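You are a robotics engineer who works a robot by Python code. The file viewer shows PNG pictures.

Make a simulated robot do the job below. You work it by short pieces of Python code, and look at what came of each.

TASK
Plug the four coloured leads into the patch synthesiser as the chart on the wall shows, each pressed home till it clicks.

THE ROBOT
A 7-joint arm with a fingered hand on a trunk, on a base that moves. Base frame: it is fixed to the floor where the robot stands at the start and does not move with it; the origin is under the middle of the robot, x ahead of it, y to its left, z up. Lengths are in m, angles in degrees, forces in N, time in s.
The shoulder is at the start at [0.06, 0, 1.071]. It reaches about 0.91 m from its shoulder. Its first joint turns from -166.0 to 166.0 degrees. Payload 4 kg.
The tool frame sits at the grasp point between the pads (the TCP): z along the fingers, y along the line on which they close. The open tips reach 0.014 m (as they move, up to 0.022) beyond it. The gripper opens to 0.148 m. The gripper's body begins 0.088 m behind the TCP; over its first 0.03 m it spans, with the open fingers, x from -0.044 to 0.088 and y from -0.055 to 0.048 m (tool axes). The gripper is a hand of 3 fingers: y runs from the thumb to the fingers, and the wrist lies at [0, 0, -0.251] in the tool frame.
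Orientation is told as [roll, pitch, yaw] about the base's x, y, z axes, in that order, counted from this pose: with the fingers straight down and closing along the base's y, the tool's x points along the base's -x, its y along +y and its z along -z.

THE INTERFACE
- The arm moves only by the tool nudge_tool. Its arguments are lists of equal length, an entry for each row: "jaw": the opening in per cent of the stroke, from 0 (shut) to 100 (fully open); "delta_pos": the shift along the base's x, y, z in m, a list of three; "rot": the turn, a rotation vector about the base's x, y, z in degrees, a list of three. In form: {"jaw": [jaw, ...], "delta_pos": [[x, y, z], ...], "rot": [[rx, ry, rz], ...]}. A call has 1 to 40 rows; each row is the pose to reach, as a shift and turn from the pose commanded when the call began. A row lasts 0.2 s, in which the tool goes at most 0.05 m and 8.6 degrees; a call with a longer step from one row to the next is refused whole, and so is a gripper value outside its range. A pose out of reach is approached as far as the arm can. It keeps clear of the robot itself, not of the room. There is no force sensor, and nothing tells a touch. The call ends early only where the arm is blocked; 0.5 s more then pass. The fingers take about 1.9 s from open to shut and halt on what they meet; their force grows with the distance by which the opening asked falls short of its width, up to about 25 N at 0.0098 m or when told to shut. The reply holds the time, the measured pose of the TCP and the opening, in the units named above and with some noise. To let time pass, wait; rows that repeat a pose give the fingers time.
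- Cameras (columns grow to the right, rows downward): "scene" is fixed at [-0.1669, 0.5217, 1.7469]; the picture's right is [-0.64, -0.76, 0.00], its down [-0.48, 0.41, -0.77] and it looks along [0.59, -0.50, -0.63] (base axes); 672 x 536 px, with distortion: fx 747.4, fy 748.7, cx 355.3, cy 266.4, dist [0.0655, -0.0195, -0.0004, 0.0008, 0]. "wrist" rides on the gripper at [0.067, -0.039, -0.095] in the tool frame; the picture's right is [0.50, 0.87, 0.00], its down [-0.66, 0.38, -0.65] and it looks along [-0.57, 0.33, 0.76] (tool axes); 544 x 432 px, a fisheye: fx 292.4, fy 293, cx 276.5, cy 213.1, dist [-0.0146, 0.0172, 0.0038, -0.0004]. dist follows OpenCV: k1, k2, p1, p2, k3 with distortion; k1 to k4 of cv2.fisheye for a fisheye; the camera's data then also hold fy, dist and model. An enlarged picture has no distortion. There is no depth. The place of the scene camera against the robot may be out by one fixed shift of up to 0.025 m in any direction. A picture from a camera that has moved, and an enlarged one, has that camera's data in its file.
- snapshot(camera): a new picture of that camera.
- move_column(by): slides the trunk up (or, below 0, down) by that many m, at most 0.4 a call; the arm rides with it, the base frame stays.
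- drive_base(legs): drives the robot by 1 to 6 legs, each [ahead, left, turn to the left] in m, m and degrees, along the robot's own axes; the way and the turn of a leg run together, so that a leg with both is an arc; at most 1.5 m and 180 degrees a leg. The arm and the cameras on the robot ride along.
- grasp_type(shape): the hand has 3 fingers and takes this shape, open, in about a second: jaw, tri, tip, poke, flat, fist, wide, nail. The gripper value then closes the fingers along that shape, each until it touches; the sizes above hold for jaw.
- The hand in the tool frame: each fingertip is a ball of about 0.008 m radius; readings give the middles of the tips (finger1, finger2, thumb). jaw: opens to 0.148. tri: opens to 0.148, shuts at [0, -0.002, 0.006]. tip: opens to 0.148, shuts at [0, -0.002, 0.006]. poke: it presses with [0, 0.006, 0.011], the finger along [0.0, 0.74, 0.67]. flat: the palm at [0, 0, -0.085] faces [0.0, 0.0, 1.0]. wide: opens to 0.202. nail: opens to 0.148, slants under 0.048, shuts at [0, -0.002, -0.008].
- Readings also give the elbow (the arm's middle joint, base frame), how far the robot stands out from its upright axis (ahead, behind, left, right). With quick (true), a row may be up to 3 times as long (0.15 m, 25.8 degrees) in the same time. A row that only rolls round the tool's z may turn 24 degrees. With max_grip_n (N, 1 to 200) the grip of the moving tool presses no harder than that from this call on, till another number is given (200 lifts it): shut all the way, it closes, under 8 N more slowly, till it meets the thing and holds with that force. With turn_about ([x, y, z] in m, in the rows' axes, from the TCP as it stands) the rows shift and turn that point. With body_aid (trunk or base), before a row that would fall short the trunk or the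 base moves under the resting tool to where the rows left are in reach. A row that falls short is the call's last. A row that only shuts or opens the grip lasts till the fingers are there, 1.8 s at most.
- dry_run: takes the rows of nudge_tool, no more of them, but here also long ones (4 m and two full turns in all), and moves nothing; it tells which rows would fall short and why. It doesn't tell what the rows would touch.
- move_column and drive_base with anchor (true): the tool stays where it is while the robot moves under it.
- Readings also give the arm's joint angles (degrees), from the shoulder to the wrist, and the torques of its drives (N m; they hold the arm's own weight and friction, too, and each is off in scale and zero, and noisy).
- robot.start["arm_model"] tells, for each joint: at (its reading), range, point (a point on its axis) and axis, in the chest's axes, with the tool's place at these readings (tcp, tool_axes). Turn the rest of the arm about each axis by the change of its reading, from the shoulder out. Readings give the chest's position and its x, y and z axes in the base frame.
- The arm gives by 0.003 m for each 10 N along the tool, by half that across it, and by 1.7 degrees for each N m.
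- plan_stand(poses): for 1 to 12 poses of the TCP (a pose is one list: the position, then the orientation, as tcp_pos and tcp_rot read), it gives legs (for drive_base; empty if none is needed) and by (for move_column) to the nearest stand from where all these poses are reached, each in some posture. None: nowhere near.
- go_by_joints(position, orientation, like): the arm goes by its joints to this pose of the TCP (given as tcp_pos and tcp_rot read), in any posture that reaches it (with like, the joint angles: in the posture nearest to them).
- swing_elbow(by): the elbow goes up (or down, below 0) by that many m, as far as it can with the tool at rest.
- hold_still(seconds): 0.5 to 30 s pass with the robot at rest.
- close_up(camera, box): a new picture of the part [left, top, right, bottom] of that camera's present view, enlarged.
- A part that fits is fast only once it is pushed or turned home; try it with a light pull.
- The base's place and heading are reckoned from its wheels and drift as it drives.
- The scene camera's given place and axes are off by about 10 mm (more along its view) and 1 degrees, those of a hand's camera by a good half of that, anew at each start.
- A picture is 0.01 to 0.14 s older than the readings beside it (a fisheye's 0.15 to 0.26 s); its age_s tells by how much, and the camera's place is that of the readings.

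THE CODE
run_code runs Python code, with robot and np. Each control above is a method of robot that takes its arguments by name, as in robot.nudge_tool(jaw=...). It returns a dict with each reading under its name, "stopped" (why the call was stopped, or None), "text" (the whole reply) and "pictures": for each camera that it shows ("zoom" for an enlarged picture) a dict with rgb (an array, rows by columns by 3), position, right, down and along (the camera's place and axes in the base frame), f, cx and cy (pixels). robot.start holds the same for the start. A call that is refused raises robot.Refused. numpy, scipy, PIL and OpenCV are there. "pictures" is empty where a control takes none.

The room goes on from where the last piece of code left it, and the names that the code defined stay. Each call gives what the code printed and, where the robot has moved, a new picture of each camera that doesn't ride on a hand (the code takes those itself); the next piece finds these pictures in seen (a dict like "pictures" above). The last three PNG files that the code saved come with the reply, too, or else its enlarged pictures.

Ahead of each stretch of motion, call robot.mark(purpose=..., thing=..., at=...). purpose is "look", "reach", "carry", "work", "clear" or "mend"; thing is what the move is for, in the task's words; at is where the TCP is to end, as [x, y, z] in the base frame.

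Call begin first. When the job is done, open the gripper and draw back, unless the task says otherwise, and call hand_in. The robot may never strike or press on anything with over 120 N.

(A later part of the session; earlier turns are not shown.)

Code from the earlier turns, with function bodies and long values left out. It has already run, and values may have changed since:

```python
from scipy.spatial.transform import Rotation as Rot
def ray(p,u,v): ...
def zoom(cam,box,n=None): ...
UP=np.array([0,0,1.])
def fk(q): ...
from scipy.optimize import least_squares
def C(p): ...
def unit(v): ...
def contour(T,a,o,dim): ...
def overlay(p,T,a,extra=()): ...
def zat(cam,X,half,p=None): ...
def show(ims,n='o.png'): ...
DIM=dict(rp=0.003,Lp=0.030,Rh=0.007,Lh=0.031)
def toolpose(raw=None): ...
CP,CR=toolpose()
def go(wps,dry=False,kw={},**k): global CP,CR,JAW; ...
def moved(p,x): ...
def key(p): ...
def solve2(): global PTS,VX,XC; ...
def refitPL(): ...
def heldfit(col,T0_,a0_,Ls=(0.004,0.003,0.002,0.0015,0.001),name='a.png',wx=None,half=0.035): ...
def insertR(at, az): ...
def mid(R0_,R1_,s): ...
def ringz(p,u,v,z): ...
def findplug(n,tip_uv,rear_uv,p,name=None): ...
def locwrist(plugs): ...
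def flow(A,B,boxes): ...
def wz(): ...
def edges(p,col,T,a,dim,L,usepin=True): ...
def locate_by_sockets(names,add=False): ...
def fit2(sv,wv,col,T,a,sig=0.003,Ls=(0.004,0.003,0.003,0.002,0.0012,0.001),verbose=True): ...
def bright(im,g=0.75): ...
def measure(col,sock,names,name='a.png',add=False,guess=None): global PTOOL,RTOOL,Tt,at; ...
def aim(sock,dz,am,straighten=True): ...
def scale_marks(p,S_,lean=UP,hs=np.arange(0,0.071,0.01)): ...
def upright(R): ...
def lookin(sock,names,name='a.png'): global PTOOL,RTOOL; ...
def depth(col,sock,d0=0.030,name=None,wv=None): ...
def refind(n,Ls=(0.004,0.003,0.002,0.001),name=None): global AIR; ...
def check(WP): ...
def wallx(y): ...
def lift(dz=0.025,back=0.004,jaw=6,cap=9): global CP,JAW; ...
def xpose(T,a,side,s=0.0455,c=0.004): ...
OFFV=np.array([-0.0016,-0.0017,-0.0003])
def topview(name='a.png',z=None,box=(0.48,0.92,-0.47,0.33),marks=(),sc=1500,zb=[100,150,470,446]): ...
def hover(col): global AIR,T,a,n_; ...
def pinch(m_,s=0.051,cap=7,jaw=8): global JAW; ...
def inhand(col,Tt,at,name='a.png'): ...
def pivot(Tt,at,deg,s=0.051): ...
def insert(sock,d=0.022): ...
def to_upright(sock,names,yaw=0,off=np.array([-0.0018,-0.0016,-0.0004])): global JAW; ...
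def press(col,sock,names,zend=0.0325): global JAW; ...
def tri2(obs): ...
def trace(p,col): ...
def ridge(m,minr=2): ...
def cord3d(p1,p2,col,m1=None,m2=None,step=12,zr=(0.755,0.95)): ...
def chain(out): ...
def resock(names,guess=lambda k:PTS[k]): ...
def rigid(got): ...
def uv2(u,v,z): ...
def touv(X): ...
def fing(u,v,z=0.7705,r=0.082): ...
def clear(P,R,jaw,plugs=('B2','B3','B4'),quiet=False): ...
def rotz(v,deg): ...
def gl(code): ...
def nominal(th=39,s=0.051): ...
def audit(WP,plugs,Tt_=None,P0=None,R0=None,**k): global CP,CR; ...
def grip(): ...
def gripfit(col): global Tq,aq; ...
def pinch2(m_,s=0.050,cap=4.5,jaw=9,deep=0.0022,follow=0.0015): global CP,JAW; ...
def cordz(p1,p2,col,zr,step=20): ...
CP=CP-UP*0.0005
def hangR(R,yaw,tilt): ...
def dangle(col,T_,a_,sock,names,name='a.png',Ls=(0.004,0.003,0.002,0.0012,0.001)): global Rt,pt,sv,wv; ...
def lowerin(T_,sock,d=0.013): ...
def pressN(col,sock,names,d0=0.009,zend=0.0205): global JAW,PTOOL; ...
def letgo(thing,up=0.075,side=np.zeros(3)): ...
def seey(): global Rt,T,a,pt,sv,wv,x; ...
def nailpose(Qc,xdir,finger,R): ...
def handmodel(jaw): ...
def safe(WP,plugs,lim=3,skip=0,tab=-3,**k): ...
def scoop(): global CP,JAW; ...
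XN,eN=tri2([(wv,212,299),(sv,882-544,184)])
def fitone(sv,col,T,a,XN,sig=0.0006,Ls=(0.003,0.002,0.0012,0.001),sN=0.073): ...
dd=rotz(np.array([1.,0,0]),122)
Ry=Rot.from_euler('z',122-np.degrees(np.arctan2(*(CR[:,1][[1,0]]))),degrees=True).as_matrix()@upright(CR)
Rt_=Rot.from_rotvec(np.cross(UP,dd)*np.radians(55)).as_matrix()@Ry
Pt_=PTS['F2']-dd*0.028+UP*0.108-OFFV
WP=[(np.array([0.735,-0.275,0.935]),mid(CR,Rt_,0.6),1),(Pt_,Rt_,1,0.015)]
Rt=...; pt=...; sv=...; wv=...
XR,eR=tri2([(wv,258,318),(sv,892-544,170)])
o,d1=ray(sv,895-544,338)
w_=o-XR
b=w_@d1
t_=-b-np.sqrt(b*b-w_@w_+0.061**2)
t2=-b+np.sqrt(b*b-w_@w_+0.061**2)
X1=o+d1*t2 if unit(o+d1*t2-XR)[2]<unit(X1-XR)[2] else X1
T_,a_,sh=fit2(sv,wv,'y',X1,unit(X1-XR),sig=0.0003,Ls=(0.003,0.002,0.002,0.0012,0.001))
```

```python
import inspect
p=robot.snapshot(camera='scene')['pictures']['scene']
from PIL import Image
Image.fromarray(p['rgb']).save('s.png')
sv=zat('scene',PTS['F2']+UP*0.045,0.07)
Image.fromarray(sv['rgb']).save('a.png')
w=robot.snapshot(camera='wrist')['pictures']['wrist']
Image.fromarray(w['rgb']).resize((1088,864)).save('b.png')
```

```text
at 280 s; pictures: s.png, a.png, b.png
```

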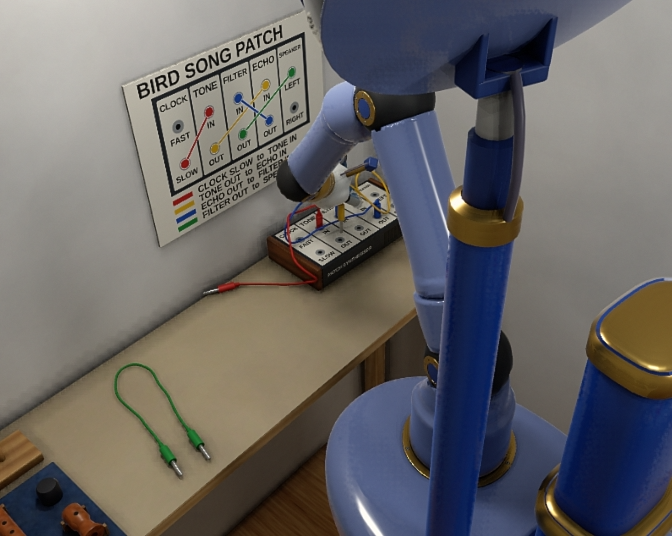

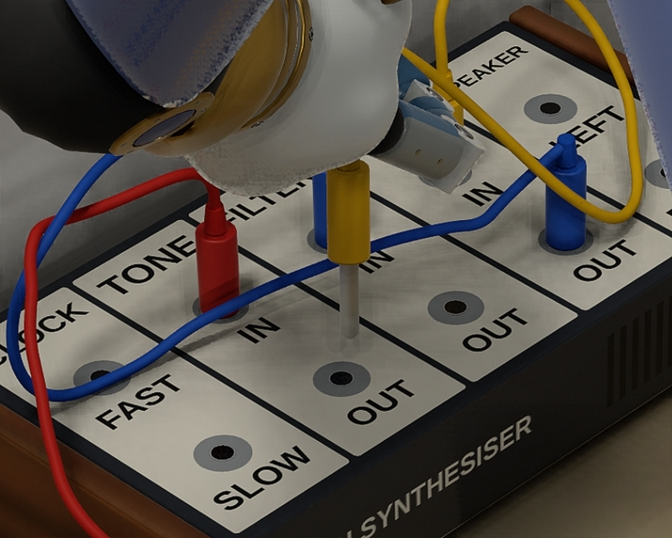

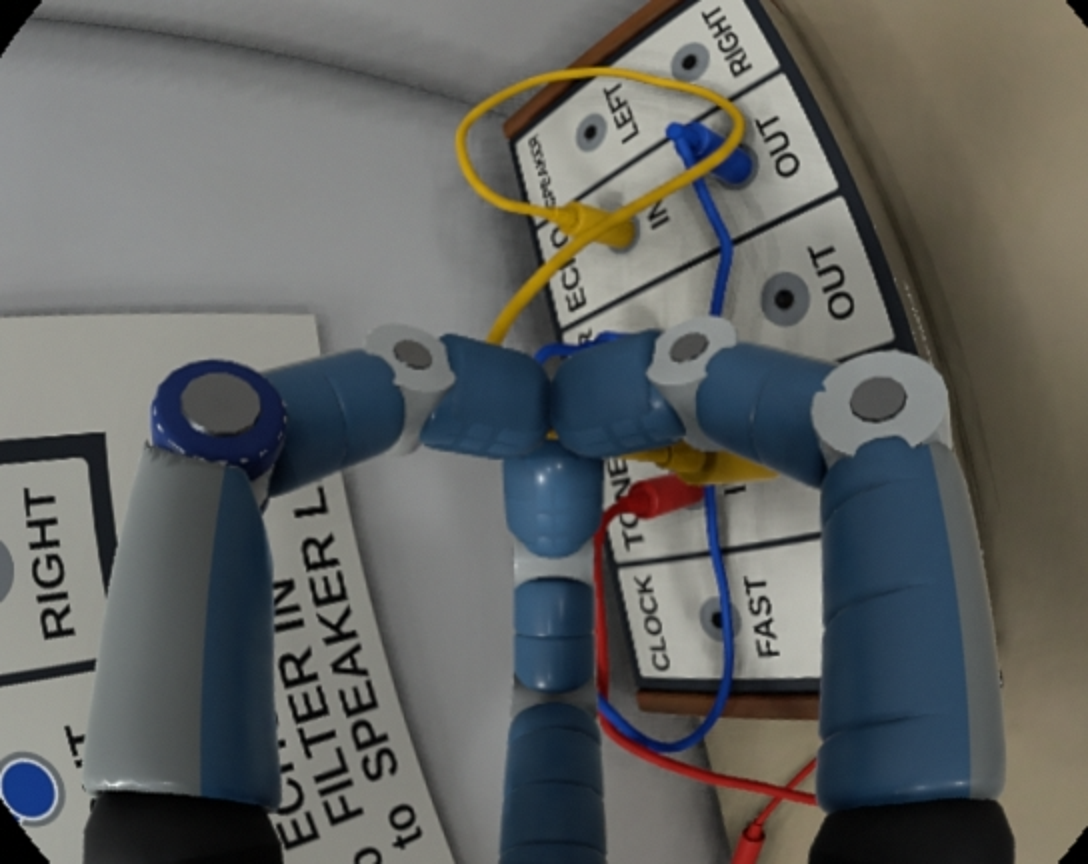

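```python
x,raw=locate_by_sockets(['F1','F3','F5','B1','B5'])
wv=moved(C(zoom('wrist',[270,150,420,280])),x);sv=zat('scene',PTS['F2']+UP*0.045,0.03)
T1,a1,sh=fit2(sv,wv,'y',T_,a_,sig=0.0003)
print((T1-PTS['F2'])*1e3,np.degrees(a1[:2]))
show([overlay(sv,T1,a1,[PTS['F2']]),bright(overlay(wv,T1,a1,[PTS['F2']]))],'a.png');print(DIM)
```

```text
sockets [('F3', 1.0), ('F5', 0.97), ('B1', 0.82), ('B5', 1.0)] shift [-1.2 -0.7  0.2] [-0.12  0.1   0.06] res mm 0.01
y T [ 0.7636 -0.2228  0.8344] a [-0.1345  0.1146 -0.9843] shift [0.4 0.3 0.2] n [[13, 10, 19, 7], [13, 6, 1, 9]] med 0.21
[-3.2793 -1.6973 18.1365] [-7.7069  6.5686]
{'rp': 0.003, 'Lp': 0.03, 'Rh': 0.007, 'Lh': 0.031}
at 280 s; pictures: a.png
```

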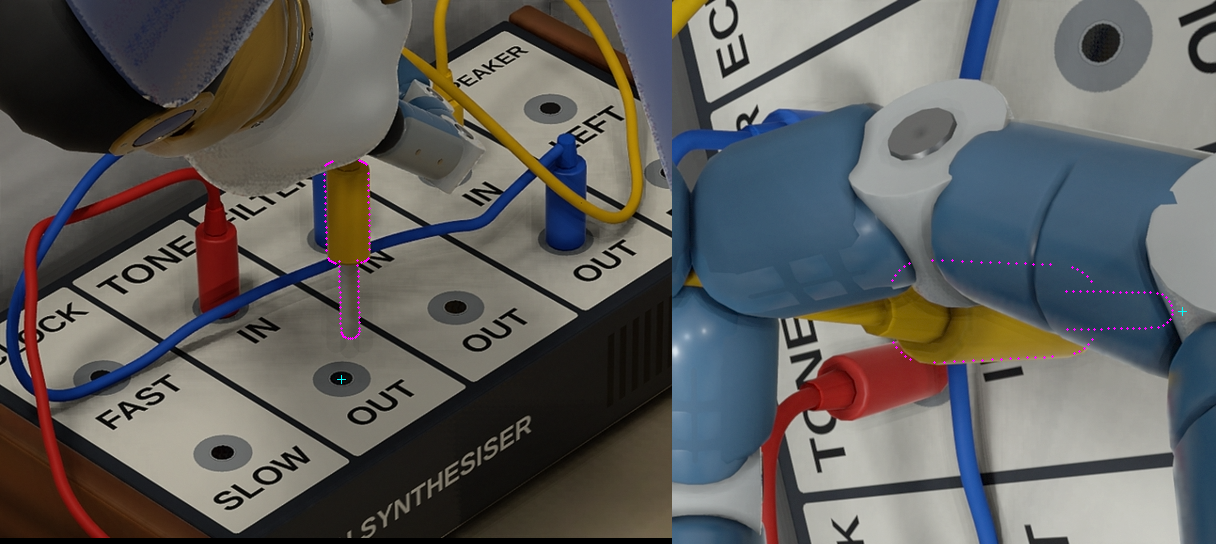

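```python
T_,a_=T1,a1
off=T_-PTS['F2'];P_=CP-np.array([off[0],off[1],0])
WP=[(P_-UP*0.008,CR,1,0.003),(P_-UP*(off[2]-0.003),CR,1,0.003)]
if safe(WP,('B2','B3','B4','F4')):
    robot.mark(purpose='carry',thing='yellow plug to TONE OUT',at=[float(k) for k in WP[-1][0]])
    P0=CP.copy();go(WP)
    x,raw=locate_by_sockets(['F1','F3','F5','B1','B5']);pt,Rt=toolpose(moved(raw,x))
    wv=moved(C(zoom('wrist',[270,150,420,280])),x);sv=zat('scene',PTS['F2']+UP*0.03,0.03)
    T_,a_,sh=fit2(sv,wv,'y',T_+CP-P0,a_,sig=0.0003)
    print((T_-PTS['F2'])*1e3,np.degrees(a_[:2]))
    show([overlay(sv,T_,a_,[PTS['F2']]),bright(overlay(wv,T_,a_,[PTS['F2']]))],'a.png')
```

```text
7 rows {'synth': (77, 'f20', 6), 'wall': (77, 'f21', 2), 'table': (134, 'f21', 6), 'B2': (39, 'f20', 6), 'B3': (65, 'f20', 5), 'B4': (103, 'th0', 5), 'F4': (87, 'f10', 6)} every row is in reach OK
t 281.9 stop None tcp [0.7861, -0.2429, 0.9097] [-54.9, 0.4, 32.4] w 0.0007 q [9.3, 28.0, 4.9, 115.3, -95.7, 42.7, -47.5] tips [[0.0081, 0.0043, -0.008], [-0.0078, 0.005, -0.0074], [-0.0009, -0.009, -0.0078]]
rows 7 err mm [-0.2 -1.8  0.2] deg [-0.2   0.34  0.26] tq [-0.09, -13.04, -0.29, -5.08, -0.55, 0.68, 0.04] chest [0.2071, -0.0307, 1.011]
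sockets [('F3', 1.0), ('F5', 0.86), ('B1', 0.81), ('B5', 1.0)] shift [-0.7 -0.7  1.1] [0.01 0.09 0.09] res mm 0.03
y T [ 0.7638 -0.2188  0.8201] a [-0.215   0.1787 -0.9601] shift [ 0.1 -0.   0.1] n [[17, 13, 19, 11], [10, 4, 4, 7]] med 0.52
[-3.1374  2.3188  3.8967] [-12.3164  10.2384]
at 282 s; pictures: scene, a.png
```

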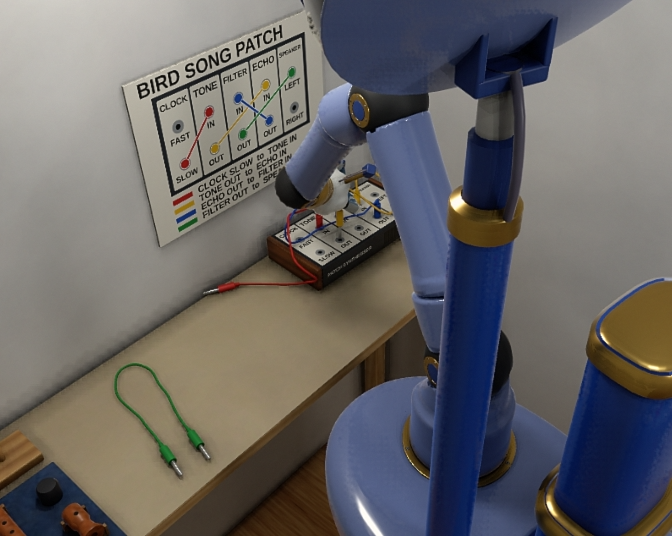

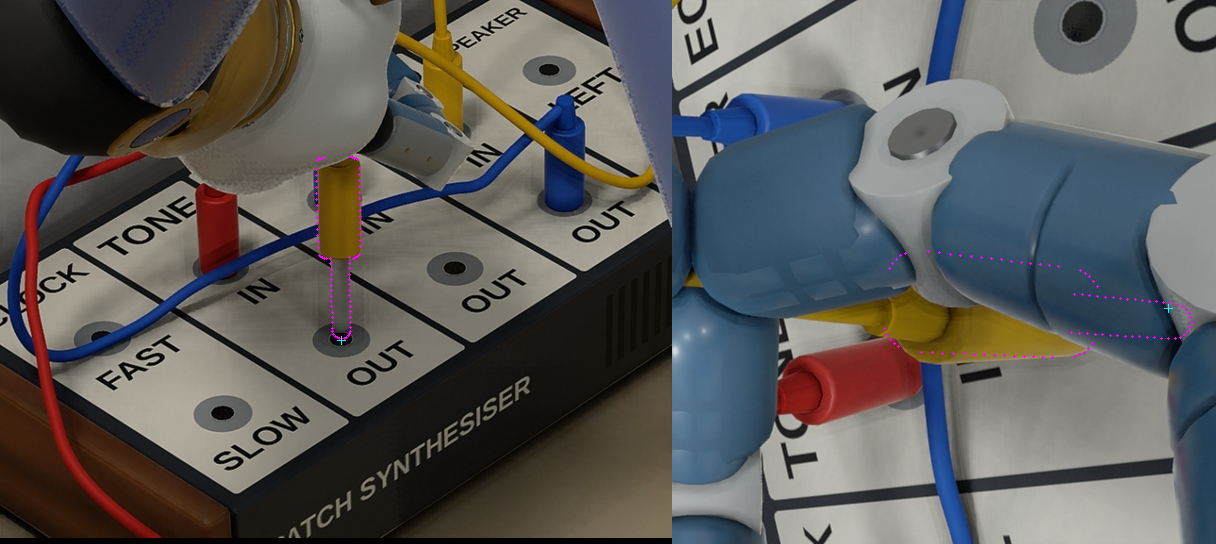

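```python
Tp=T1+CP-P0
T2,a2,sh=fit2(sv,wv,'y',Tp,a1,sig=0.0003,Ls=(0.0015,0.0012,0.001,0.001))
print((T2-PTS['F2'])*1e3,np.degrees(a2[:2]))
wv2=moved(C(zoom('wrist',[300,205,400,275])),x);sv2=zat('scene',PTS['F2']+UP*0.02,0.015)
T3,a3,sh=fit2(sv2,wv2,'y',Tp,a1,sig=0.0003,Ls=(0.0015,0.0012,0.001,0.001))
print((T3-PTS['F2'])*1e3,np.degrees(a3[:2]))
show([bright(overlay(sv2,T3,a3,[PTS['F2']])),bright(overlay(wv2,T3,a3,[PTS['F2']]))],'a.png')
show([bright(sv2['rgb']),bright(wv2['rgb'])],'b.png')
```

```text
y T [ 0.7654 -0.22    0.8198] a [-0.1754  0.1488 -0.9732] shift [0. 0. 0.] n [[15, 13, 19, 11], [14, 5, 3, 9]] med 0.42
[-1.515   1.1557  3.5744] [-10.0521   8.5242]
y T [ 0.7607 -0.2162  0.8218] a [-0.2699  0.2261 -0.936 ] shift [0.1 0.  0.1] n [[15, 12, 18, 10], [7, 3, 3, 0]] med 0.44
[-6.1981  4.9293  5.6201] [-15.465   12.9555]
at 282 s; pictures: a.png, b.png
```

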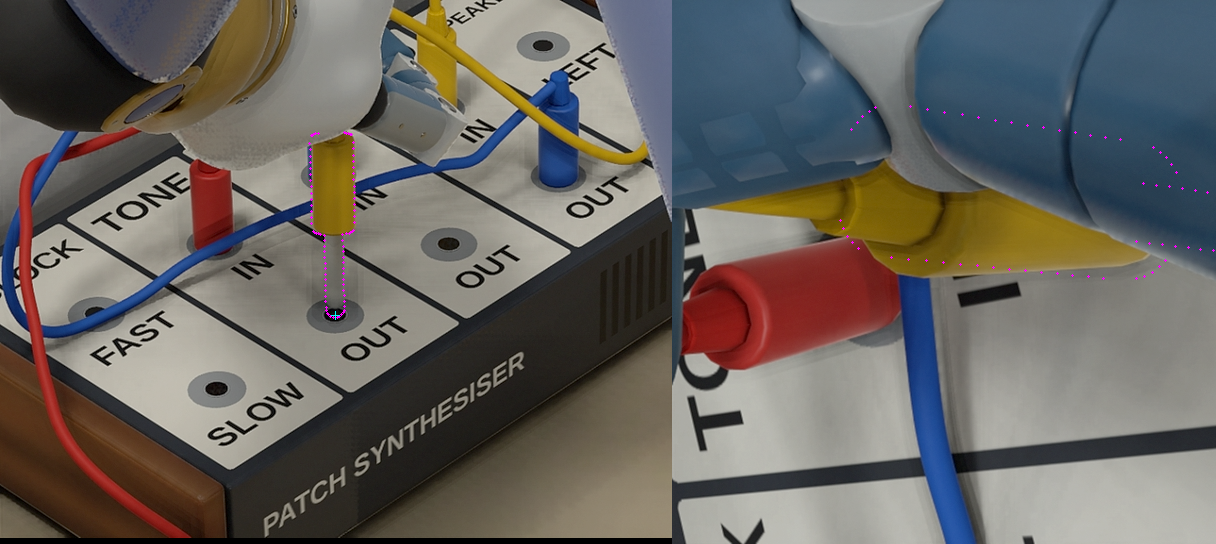

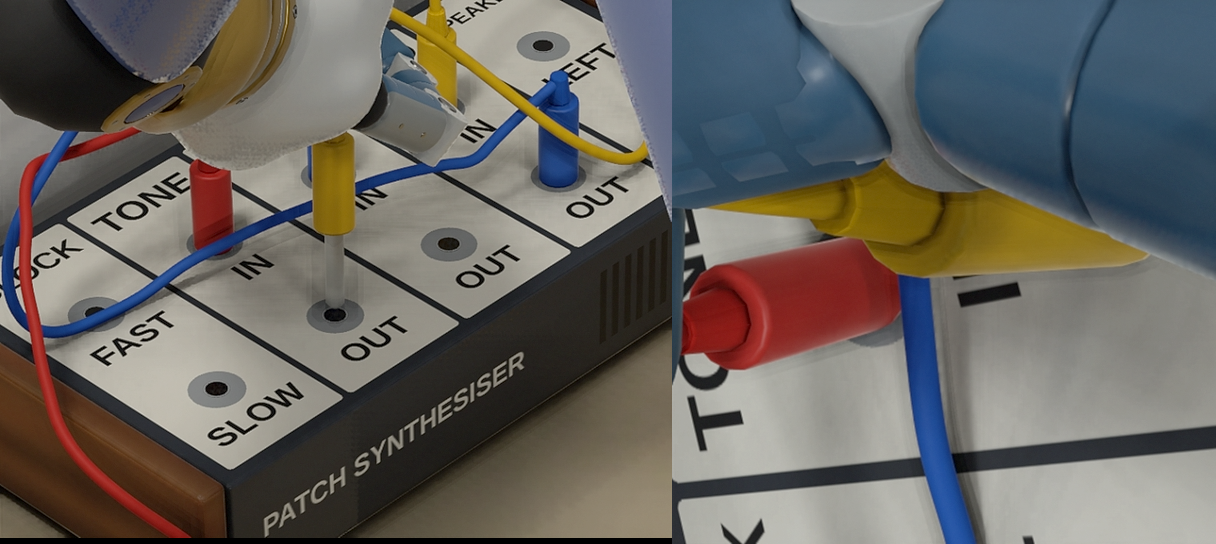

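```python
from scipy.ndimage import gaussian_filter
def ysil(w,cols,r0,r1):
    im=gaussian_filter(w['rgb'].astype(float),(1.2,1.2,0));s=(im[...,0]-im[...,2])/(im[...,0]+im[...,2]+5);pts=[]
    Y=im[...,0]-im[...,2]
    for c in cols:
        col_=s[r0:r1,c];i=np.where(col_>0.5)[0]
        if len(i)==0: continue
        i=i.max()+r0;b=im[i-8:i+12,c,2];lo=b[:3].mean();hi=b[-3:].mean();th=(lo+hi)/2
        j=np.where(b>th)[0]
        if len(j)==0 or j[0]==0: continue
        j=j[0];pts.append((c,i-8+j-1+(th-b[j-1])/(b[j]-b[j-1])))
    return np.array(pts)
print(wv2['rgb'].shape)
E_w=ysil(wv2,list(range(262,465,8)),200,300);print(E_w.round(1).tolist())
def fitman(sv,wv,Ew,col,T,a,Ls=(0.0015,0.001,0.001)):
    T=np.array(T);a=unit(a);Dw=np.array([ray(wv,*e)[1] for e in Ew]);ow=wv['position']
    for L in Ls:
        E,ok,K=edges(sv,col,T,a,DIM,L,True);D=np.array([ray(sv,*e)[1] for e in E]);b1=unit(np.cross(a,[1,0,0]));b2=np.cross(a,b1)
        un=lambda x:(T+x[:3],unit(a+b1*x[3]/0.04+b2*x[4]/0.04))
        def rs(x):
            TT,aa=un(x);o=sv['position'];X,N,_=contour(TT,aa,o,DIM);W_=X-o;e=D*np.sum(W_*D,1)[:,None]-W_
            r=np.sum(e*N,1)[ok]/0.0002;n=np.cross(Dw,aa);n/=np.linalg.norm(n,axis=1)[:,None]
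            return np.r_[r,(abs(n@(TT-ow))-0.007)/0.0001]
        f=least_squares(rs,np.zeros(5),x_scale=1e-3,loss='cauchy');T,a=un(f.x)
    print('med',np.median(abs(f.fun)).round(2),'wr',f.fun[-len(Ew):].round(1));return T,a
T4,a4=fitman(sv2,wv2,E_w,'y',Tp,a1)
print((T4-PTS['F2'])*1e3,np.degrees(a4[:2]),'pred',(Tp-PTS['F2'])*1e3)
show([bright(overlay(sv2,T4,a4,[PTS['F2']])),bright(overlay(wv2,T4,a4,[PTS['F2']]))],'a.png')
```

```text
(544, 544, 3)
[[262.0, 274.2], [270.0, 272.8], [278.0, 272.3], [286.0, 271.1], [294.0, 271.8], [302.0, 271.6], [310.0, 270.8], [318.0, 270.5], [326.0, 270.3], [334.0, 269.7], [342.0, 269.4], [350.0, 268.4], [358.0, 267.7], [366.0, 267.4], [374.0, 266.8], [382.0, 265.9], [390.0, 265.5], [398.0, 265.3], [406.0, 264.9], [414.0, 263.8], [422.0, 262.9], [430.0, 262.7], [438.0, 262.4], [446.0, 261.4], [454.0, 260.4]]
med 0.46 wr [ 0.3 -0.4 -0.4 -1.1  0.   0.3  0.   0.2  0.5  0.5  0.7  0.2  0.1  0.2  0.2 -0.2 -0.1  0.2  0.3 -0.2 -0.6 -0.3 -0.  -0.6 -1.1]
[ 0.4425 -0.6032  3.4574] [-7.1699  6.0295] pred [0. 0. 3.]
at 282 s; pictures: a.png
```

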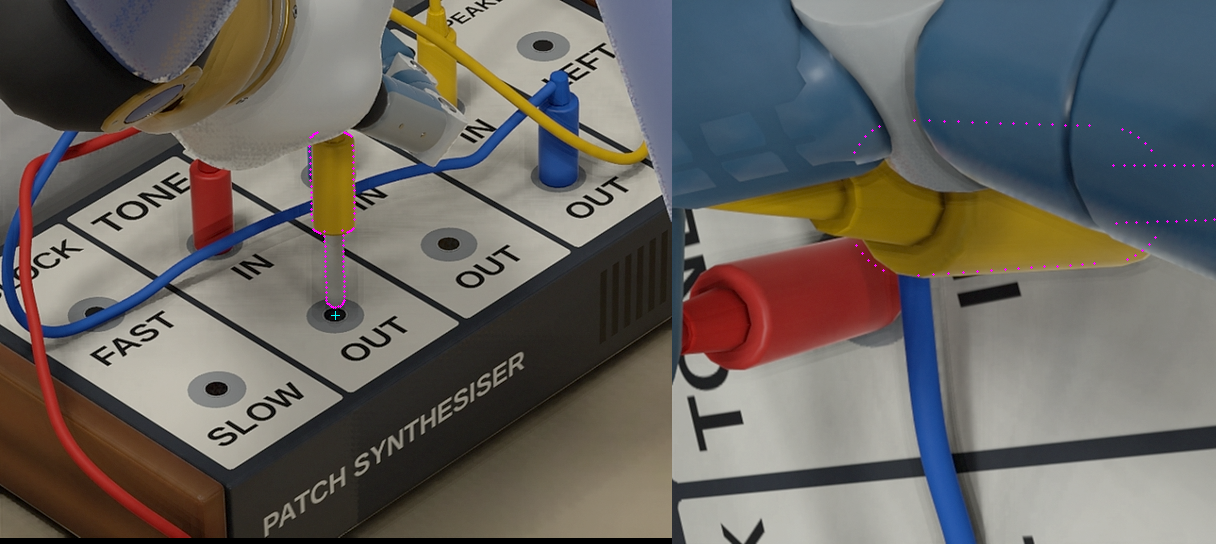

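```python
T_,a_=T4,a4;off=T_-PTS['F2'];dl=unit(a_*[1,1,0]);P0=CP.copy()
P_=CP-np.array([off[0],off[1],0])+dl*0.0002
WP=[(P_-UP*(off[2]+0.001),CR,1,0.0025),(P_-UP*(off[2]+0.004)+dl*0.002,CR,1,0.0025),(P_-UP*(off[2]+0.0075)+dl*0.010,CR,1,0.004),(P_-UP*(off[2]+0.011)+dl*0.016,CR,1,0.004)]
if safe(WP,('B2','B3','B4','F4')):
    robot.mark(purpose='carry',thing='yellow plug into TONE OUT',at=[float(k) for k in WP[-1][0]])
    go(WP)
    x,raw=locate_by_sockets(['F1','F3','F5','B1','B5']);pt,Rt=toolpose(moved(raw,x))
    wv2=moved(C(zoom('wrist',[290,170,420,290])),x);sv2=zat('scene',PTS['F2']+UP*0.02,0.015)
    show([bright(overlay(sv2,PTS['F2']-UP*0.009,-UP,[PTS['F2']])),bright(overlay(wv2,PTS['F2']-UP*0.009,-UP,[PTS['F2']]))],'a.png')
```

```text
8 rows {'synth': (63, 'f20', 6), 'wall': (77, 'f21', 0), 'table': (120, 'f21', 6), 'B2': (34, 'f20', 3), 'B3': (62, 'f20', 2), 'B4': (101, 'th0', 1), 'F4': (86, 'f10', 1)} every row is in reach OK
t 284.1 stop None tcp [0.7735, -0.2314, 0.8963] [-54.9, 0.3, 32.5] w 0.0012 q [8.1, 28.4, 5.1, 118.5, -98.5, 44.0, -42.4] tips [[0.0081, 0.0043, -0.008], [-0.0075, 0.0043, -0.0079], [-0.0009, -0.009, -0.0078]]
rows 8 err mm [-0.3 -1.8  0.4] deg [-0.15  0.3   0.34] tq [-0.12, -11.11, 0.34, -3.27, 0.02, 0.12, -0.06] chest [0.2069, -0.0307, 1.0111]
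sockets [('F1', 0.76), ('F3', 1.0), ('F5', 0.85), ('B1', 0.81), ('B5', 1.0)] shift [-0.1 -0.7  1.2] [-0.03  0.1   0.05] res mm 0.03
at 287 s; pictures: scene, a.png
```

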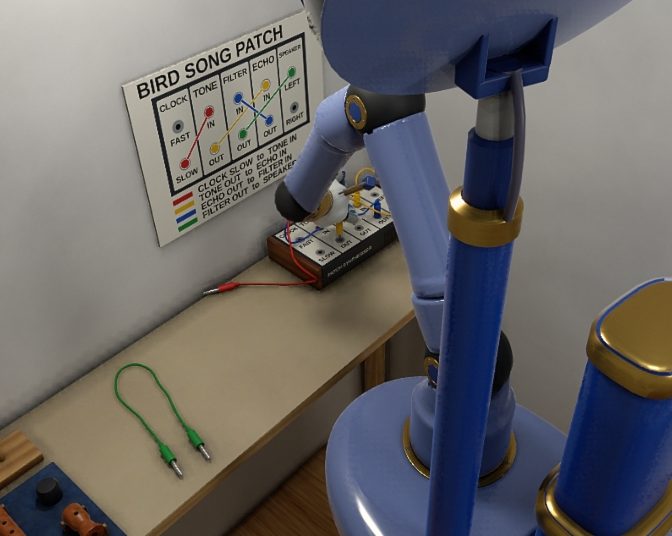

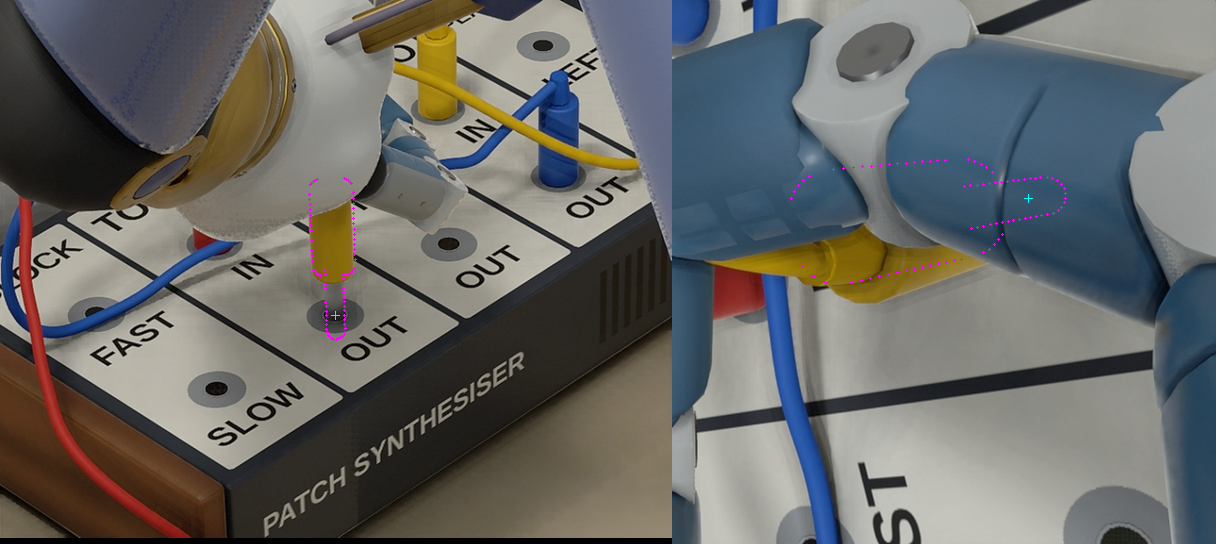

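```python
E_w=ysil(wv2,list(range(220,310,6)),200,330);print(E_w.round(1).tolist())
T4,a4=fitman(sv2,wv2,E_w,'y',PTS['F2']-UP*0.010,unit([0.03,-0.03,-1]),Ls=(0.003,0.002,0.001))
print((T4-PTS['F2'])*1e3,np.degrees(a4[:2]))
z=zoom('scene',[312,212,368,257]);
show([bright(overlay(sv2,T4,a4,[PTS['F2']])),bright(z['rgb'])],'a.png')
print(OFFV)
```

```text
[[220.0, 296.1], [226.0, 293.1], [232.0, 291.2], [238.0, 289.4], [244.0, 287.0], [250.0, 284.8], [256.0, 283.1], [262.0, 280.5], [268.0, 278.6], [274.0, 276.4], [280.0, 274.4], [286.0, 271.8], [292.0, 269.8], [298.0, 268.1]]
med 0.48 wr [ 0.3 -0.7 -0.3  0.1 -0.2 -0.2  0.3 -0.2  0.2  0.1  0.3 -0.2 -0.   0.5]
[ 0.9487 -0.3792 -9.3331] [ 2.4978 -3.0576]
[-0.0016 -0.0017 -0.0003]
at 287 s; pictures: a.png
```

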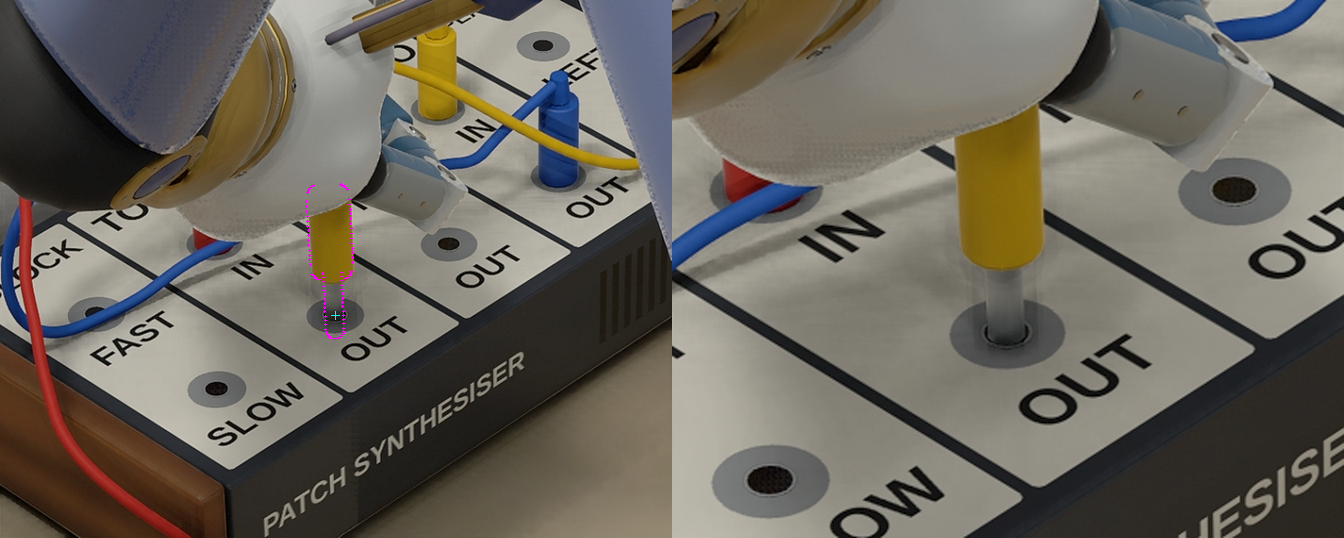

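```python
Ru=upright(CR);Pe=PTS['F2']+UP*0.092-OFFV
WP=[(CP+UP*0.002,CR,18,0.004),(CP+UP*0.016,CR,20,0.008),((CP+Pe)/2*[1,1,0]+UP*(CP[2]+0.020),mid(CR,Ru,0.5),20),(Pe,Ru,20)]
print(CP,Pe)
if safe(WP,('B2','B3','B4','F4')):
    robot.mark(purpose='reach',thing='yellow plug in TONE OUT, to press it home',at=[float(k) for k in Pe])
    go(WP)
    w=robot.snapshot(camera='wrist')['pictures']['wrist'];Image.fromarray(w['rgb']).resize((1088,864)).save('b.png')
    sv=zat('scene',PTS['F2']+UP*0.045,0.07);Image.fromarray(bright(sv['rgb'])).save('a.png')
```

```text
[ 0.7738 -0.2305  0.8949] [ 0.7685 -0.2194  0.9085]
12 rows {'synth': (60, 'f20', 1), 'wall': (81, 'f21', 11), 'table': (117, 'f21', 1), 'B2': (35, 'f20', 1), 'B3': (61, 'th0', 11), 'B4': (86, 'th0', 11), 'F4': (81, 'th0', 11)} every row is in reach OK
t 290.6 stop None tcp [0.7671, -0.2183, 0.9091] [0.4, -0.3, 32.5] w 0.0283 q [39.1, 39.0, 29.2, 78.7, -18.9, 67.3, -130.6] tips [[0.0201, 0.0109, -0.0079], [-0.0197, 0.0109, -0.0082], [-0.0006, -0.0232, -0.0085]]
rows 12 err mm [-0.8  0.1  0.8] deg [ 0.5  -0.04  0.48] tq [0.31, -15.23, 2.14, -6.1, -0.01, -0.07, 0.02] chest [0.2071, -0.0308, 1.0111]
at 291 s; pictures: scene, b.png, a.png
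```

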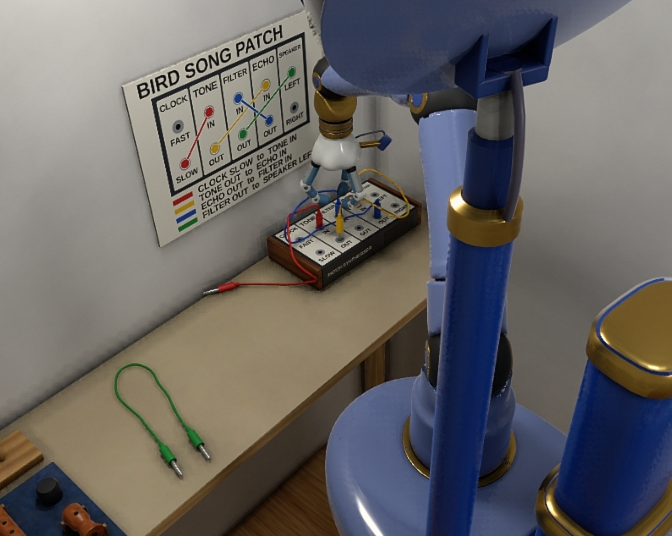

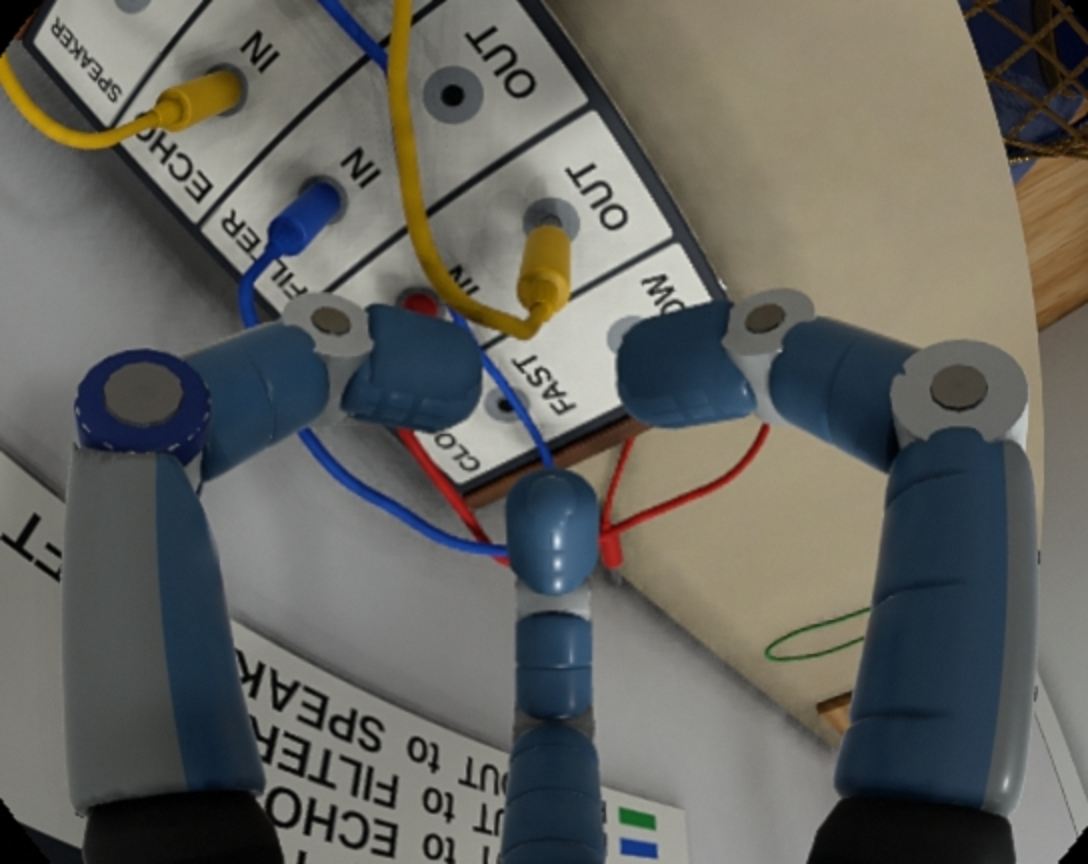

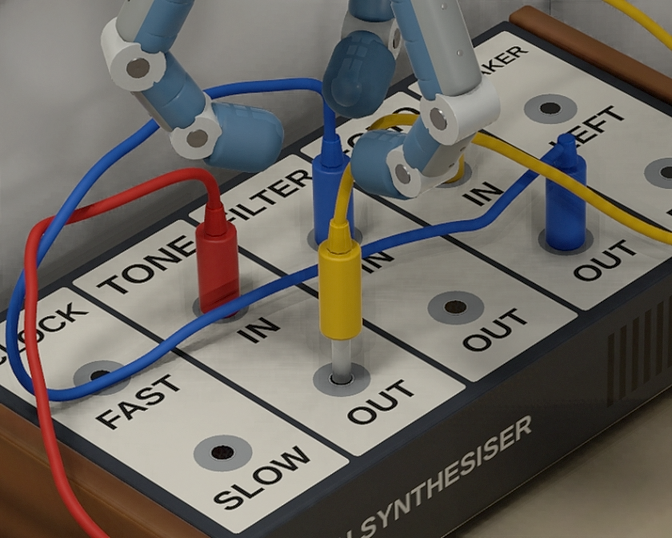

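```python
x,raw=locate_by_sockets(['F2','F3','F1','B1','B5']);pt,Rt=toolpose(moved(raw,x))
wv=moved(C(zoom('wrist',[150,0,330,180])),x);sv=zat('scene',PTS['F2']+UP*0.045,0.07)
show([bright(wv['rgb']),bright(sv['rgb'])],'a.png')
X=cord3d(wv,sv,'y')
print(X)
```

```text
sockets [('F2', 0.79), ('F3', 1.0), ('F1', 0.57), ('B1', 0.83)] shift [-0.2 -0.8 -0.1] [-0.18  0.1   0.1 ] res mm 0.08
[((174, 0), [array([ 0.7569, -0.3057,  0.8646])]), ((175, 12), [array([ 0.7574, -0.3044,  0.8657])]), ((176, 24), [array([ 0.758 , -0.3031,  0.8668])]), ((177, 36), [array([ 0.7585, -0.3018,  0.868 ])]), ((178, 48), [array([ 0.7591, -0.3006,  0.8691])]), ((179, 60), [array([ 0.7596, -0.2993,  0.8702])]), ((180, 72), [array([ 0.7601, -0.298 ,  0.8713])]), ((180, 84), [array([ 0.7609, -0.2966,  0.8727])]), ((180, 96), [array([ 0.7616, -0.2954,  0.8737])]), ((181, 108), [array([ 0.7621, -0.2941,  0.8748])]), ((181, 120), [array([ 0.7628, -0.293 ,  0.8758])]), ((181, 132), [array([ 0.7635, -0.2918,  0.8768])]), ((182, 144), [array([ 0.764 , -0.2905,  0.8779])]), ((183, 156), [array([ 0.7646, -0.2892,  0.879 ])]), ((184, 168), [array([ 0.7652, -0.2877,  0.8805])]), ((185, 180), [array([ 0.7658, -0.2865,  0.8812])]), ((187, 192), [array([ 0.7662, -0.2851,  0.8824])]), ((189, 204), [array([ 0.7666, -0.2837,  0.8836])]), ((191, 216), [array([ 0.7671, -0.2823,  0.8844])]), ((194, 228), []), ((197, 240), []), ((199, 252), []), ((202, 264), []), ((204, 276), []), ((206, 288), []), ((208, 300), []), ((211, 312), []), ((213, 324), []), ((215, 336), [array([ 0.805 , -0.2542,  0.8042])]), ((218, 348), [array([ 0.805 , -0.2516,  0.808 ])]), ((221, 360), [array([ 0.8022, -0.2504,  0.8187])]), ((224, 372), [array([ 0.7958, -0.2512,  0.8384]), array([ 0.7984, -0.2499,  0.8315]), array([ 0.8008, -0.2487,  0.8257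]), array([ 0.8032, -0.2475,  0.8195])]), ((226, 384), [array([ 0.7998, -0.2472,  0.832 ])]), ((231, 395), [array([ 0.7959, -0.2467,  0.8433]), array([ 0.8002, -0.2443,  0.8327])]), ((377, 402), []), ((235, 407), [array([ 0.7736, -0.258 ,  0.8999]), array([ 0.7954, -0.2447,  0.8471]), array([ 0.7994, -0.2423,  0.8371])]), ((377, 414), []), ((240, 418), [array([ 0.7735, -0.2565,  0.9011]), array([ 0.7935, -0.2434,  0.8531])]), ((374, 426), [array([ 0.7681, -0.2226,  0.8439])]), ((386, 426), [array([ 0.7653, -0.2211,  0.8438])]), ((246, 429), [array([ 0.7739, -0.2544,  0.901 ]), array([ 0.7913, -0.2423,  0.8593])]), ((363, 433), [array([ 0.7701, -0.2245,  0.8496])]), ((384, 438), [array([ 0.7659, -0.2211,  0.8503])]), ((252, 440), [array([ 0.7738, -0.2527,  0.9019]), array([ 0.789 , -0.2414,  0.8659])]), ((390, 449), [array([ 0.7644, -0.221 ,  0.8577])]), ((259, 450), [array([ 0.7734, -0.2509,  0.9025]), array([ 0.7866, -0.2405,  0.8715])]), ((348, 454), [array([ 0.7716, -0.228 ,  0.8656]), array([ 0.7743, -0.2242,  0.8564])]), ((266, 460), [array([ 0.7736, -0.2487,  0.9022]), array([ 0.7847, -0.2395,  0.8762])]), ((394, 461), [array([ 0.7617, -0.2241,  0.8713]), array([ 0.7639, -0.2199,  0.8625])]), ((346, 466), [array([ 0.759 , -0.2459,  0.9129]), array([ 0.7727, -0.2269,  0.8687]), array([ 0.7753, -0.2233,  0.8602])]), ((375, 467), [array([ 0.7686, -0.2206,  0.8621])]), ((274, 469), [array([ 0.7825, -0.2386,  0.8806])]), ((392, 473), [array([ 0.7655, -0.2179,  0.8637])]), ((283, 477), [array([ 0.781 , -0.2371,  0.8829])]), ((351, 477), [array([ 0.7589, -0.2445,  0.914 ]), array([ 0.7716, -0.2262,  0.8736])]), ((383, 481), [array([ 0.7543, -0.2429,  0.9167]), array([ 0.766 , -0.2215,  0.8729]), array([ 0.7678, -0.2181,  0.8657])]), ((293, 485), [array([ 0.7792, -0.2355,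  0.8851])]), ((374, 490), [array([ 0.7564, -0.2417,  0.9158]), array([ 0.7674, -0.2229,  0.8778]), array([ 0.7702, -0.2182,  0.8682])]), ((304, 491), [array([ 0.7773, -0.234 ,  0.8868])]), ((315, 496), [array([ 0.7754, -0.2326,  0.8883])]), ((365, 498), [array([ 0.7583, -0.2412,  0.9158]), array([ 0.7683, -0.225 ,  0.8835])]), ((327, 501), [array([ 0.7735, -0.2311,  0.8897])]), ((339, 505), [array([ 0.7715, -0.2296,  0.8906])]), ((357, 508), [array([ 0.7612, -0.2388,  0.913 ]), array([ 0.7691, -0.2267,  0.8893])])]
at 291 s; pictures: a.png
```

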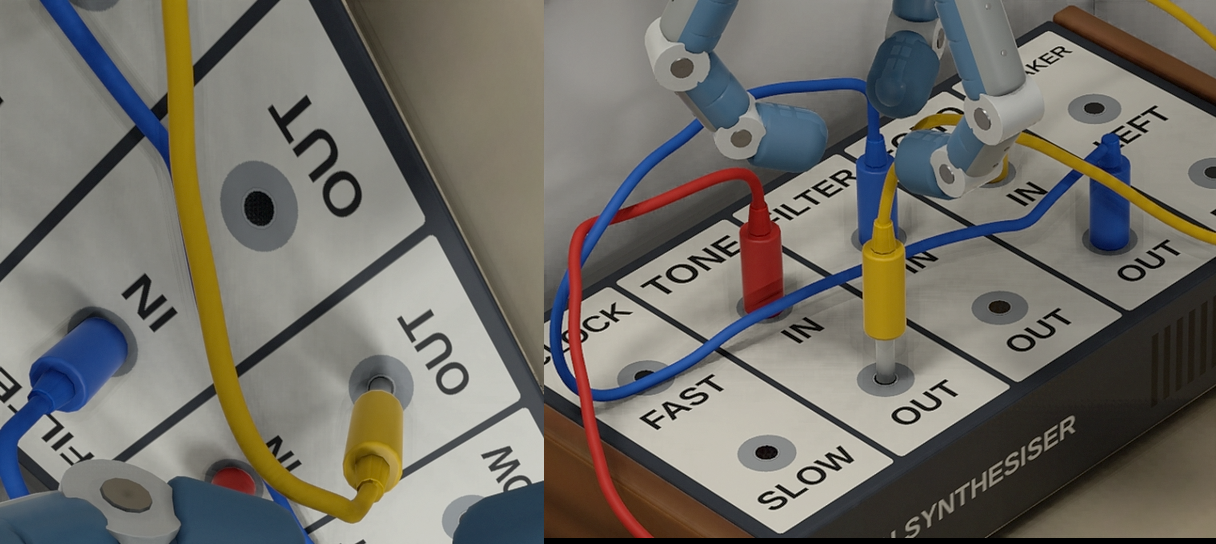

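```python
Rn=Rot.from_euler('z',24,degrees=True).as_matrix()@CR;d=PTS['F2']-pt;Pn=CP+np.array([d[0],d[1],0]);Pn[2]=CP[2]-0.012
print(d,pt-CP);clear(PTS['F2']+UP*0.0205,Rn,4,('B2','B3','B4','F4'))
WP=[(Pn,Rn,20)]
if safe(WP,('B2','B3','B4','F4')):
    robot.mark(purpose='reach',thing='yellow plug in TONE OUT, to press it home',at=[float(k) for k in Pn])
    go(WP)
    x,raw=locate_by_sockets(['F2','F3','F1','B1','B5','F5']);pt,Rt=toolpose(moved(raw,x));print(pt-PTS['F2'])
    Image.fromarray(raw['rgb']).resize((1088,864)).save('b.png')
```

```text
[-0.0003 -0.0008 -0.0927] [-0.0013 -0.0009  0.0004]
{'synth': (20, 'f10'), 'wall': (76, 'th1'), 'table': (79, 'f11'), 'B2': (19, 'th1'), 'B3': (11, 'th1'), 'B4': (58, 'th1'), 'F4': (63, 'cam')}
4 rows {'synth': (80, 'f10', 3), 'wall': (73, 'th1', 3), 'table': (139, 'f11', 3), 'B2': (48, 'th0', 3), 'B3': (48, 'th0', 3), 'B4': (83, 'th0', 1), 'F4': (81, 'th0', 0)} every row is in reach OK
t 291.9 stop None tcp [0.767, -0.2207, 0.897] [0.6, -0.2, 56.6] w 0.0283 q [42.0, 41.1, 33.9, 79.3, -23.1, 66.9, -152.3] tips [[0.0201, 0.0109, -0.0079], [-0.0197, 0.0109, -0.0082], [-0.0006, -0.0232, -0.0085]]
rows 4 err mm [ 0.  -1.   0.5] deg [0.43 0.29 0.77] tq [0.32, -14.99, 2.61, -5.67, -0.08, -0.07, 0.04] chest [0.2071, -0.0307, 1.011]
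sockets [('F2', 0.74), ('F3', 0.83), ('F1', 1.0)] shift [-2.   0.2 -0.8] [-0.    0.17 -0.33] res mm 0.05
[-0.0005  0.0001  0.08  ]
at 292 s; pictures: scene, b.png
```

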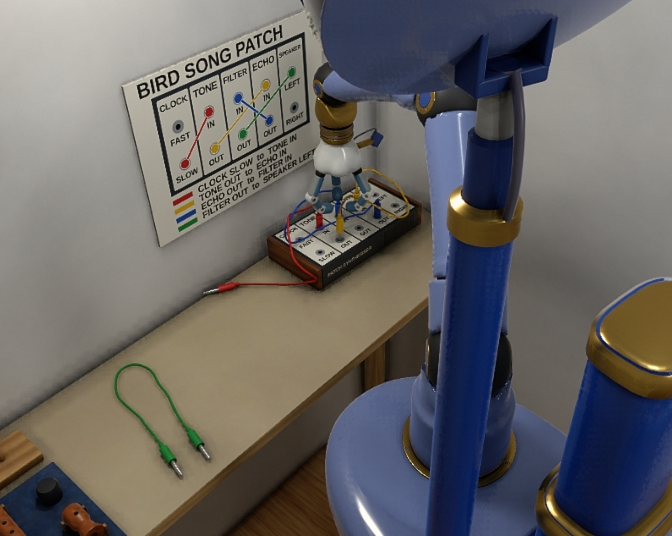

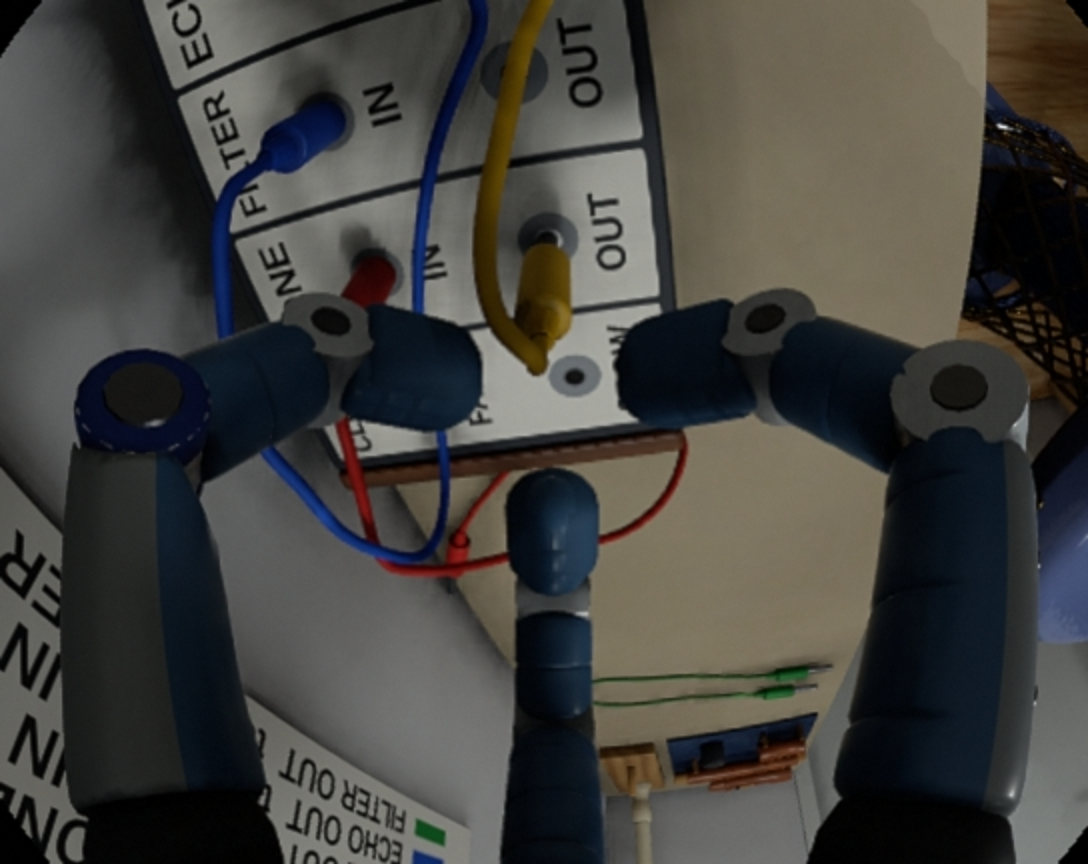

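```python
d=pressN('y','F2',['F1','F3','B1'])
```

```text
t 294.2 stop None tcp [0.7678, -0.2206, 0.8664] [0.5, -0.2, 56.6] w 0.0065 q [41.6, 43.2, 32.9, 81.2, -24.2, 63.1, -151.4] tips [[0.0075, 0.0048, -0.0088], [-0.0069, 0.0036, -0.0095], [0.0002, -0.0105, -0.0085]]
rows 5 err mm [-0.3 -0.6  0.3] deg [0.37 0.28 0.63] tq [0.04, -15.69, 2.64, -5.56, 0.02, 0.0, 0.04] chest [0.2071, -0.0308, 1.011]
w 0.0065 r [ 8.9  7.8 10.5] L 15.8 offset 0.2
t 296.1 stop None tcp [0.7684, -0.2217, 0.8446] [0.3, -0.2, 56.8] w 0.0085 q [41.1, 45.0, 32.1, 82.4, -25.4, 60.1, -150.6] tips [[0.0074, 0.0042, -0.0097], [-0.008, 0.0053, -0.0104], [0.0003, -0.0112, -0.0094]]
rows 7 err mm [-1.5 -0.2  7.3] deg [0.25 0.09 0.73] tq [-0.47, -8.44, 0.95, -0.86, 0.22, -0.19, 0.01] chest [0.2045, -0.0306, 1.0111]
w 0.0085 r [ 8.5  9.6 11.2] L 18.5 offset 1.9
dtq [-0.51  7.25 -1.69  4.7   0.2  -0.19 -0.03]
sockets [('F3', 0.88), ('B1', 0.81)] shift [-0.3 -0.2 -0.2] [-0.02  0.02  0.01] res mm 0.0
tool-socket [-0.      0.0004  0.0279] true-cmd [-0.0018 -0.0004  0.0071]
F2 depth mm 29.08 lo 10 -0.04 hi 0 None
at 296 s; pictures: scene, a.png, b.png
```

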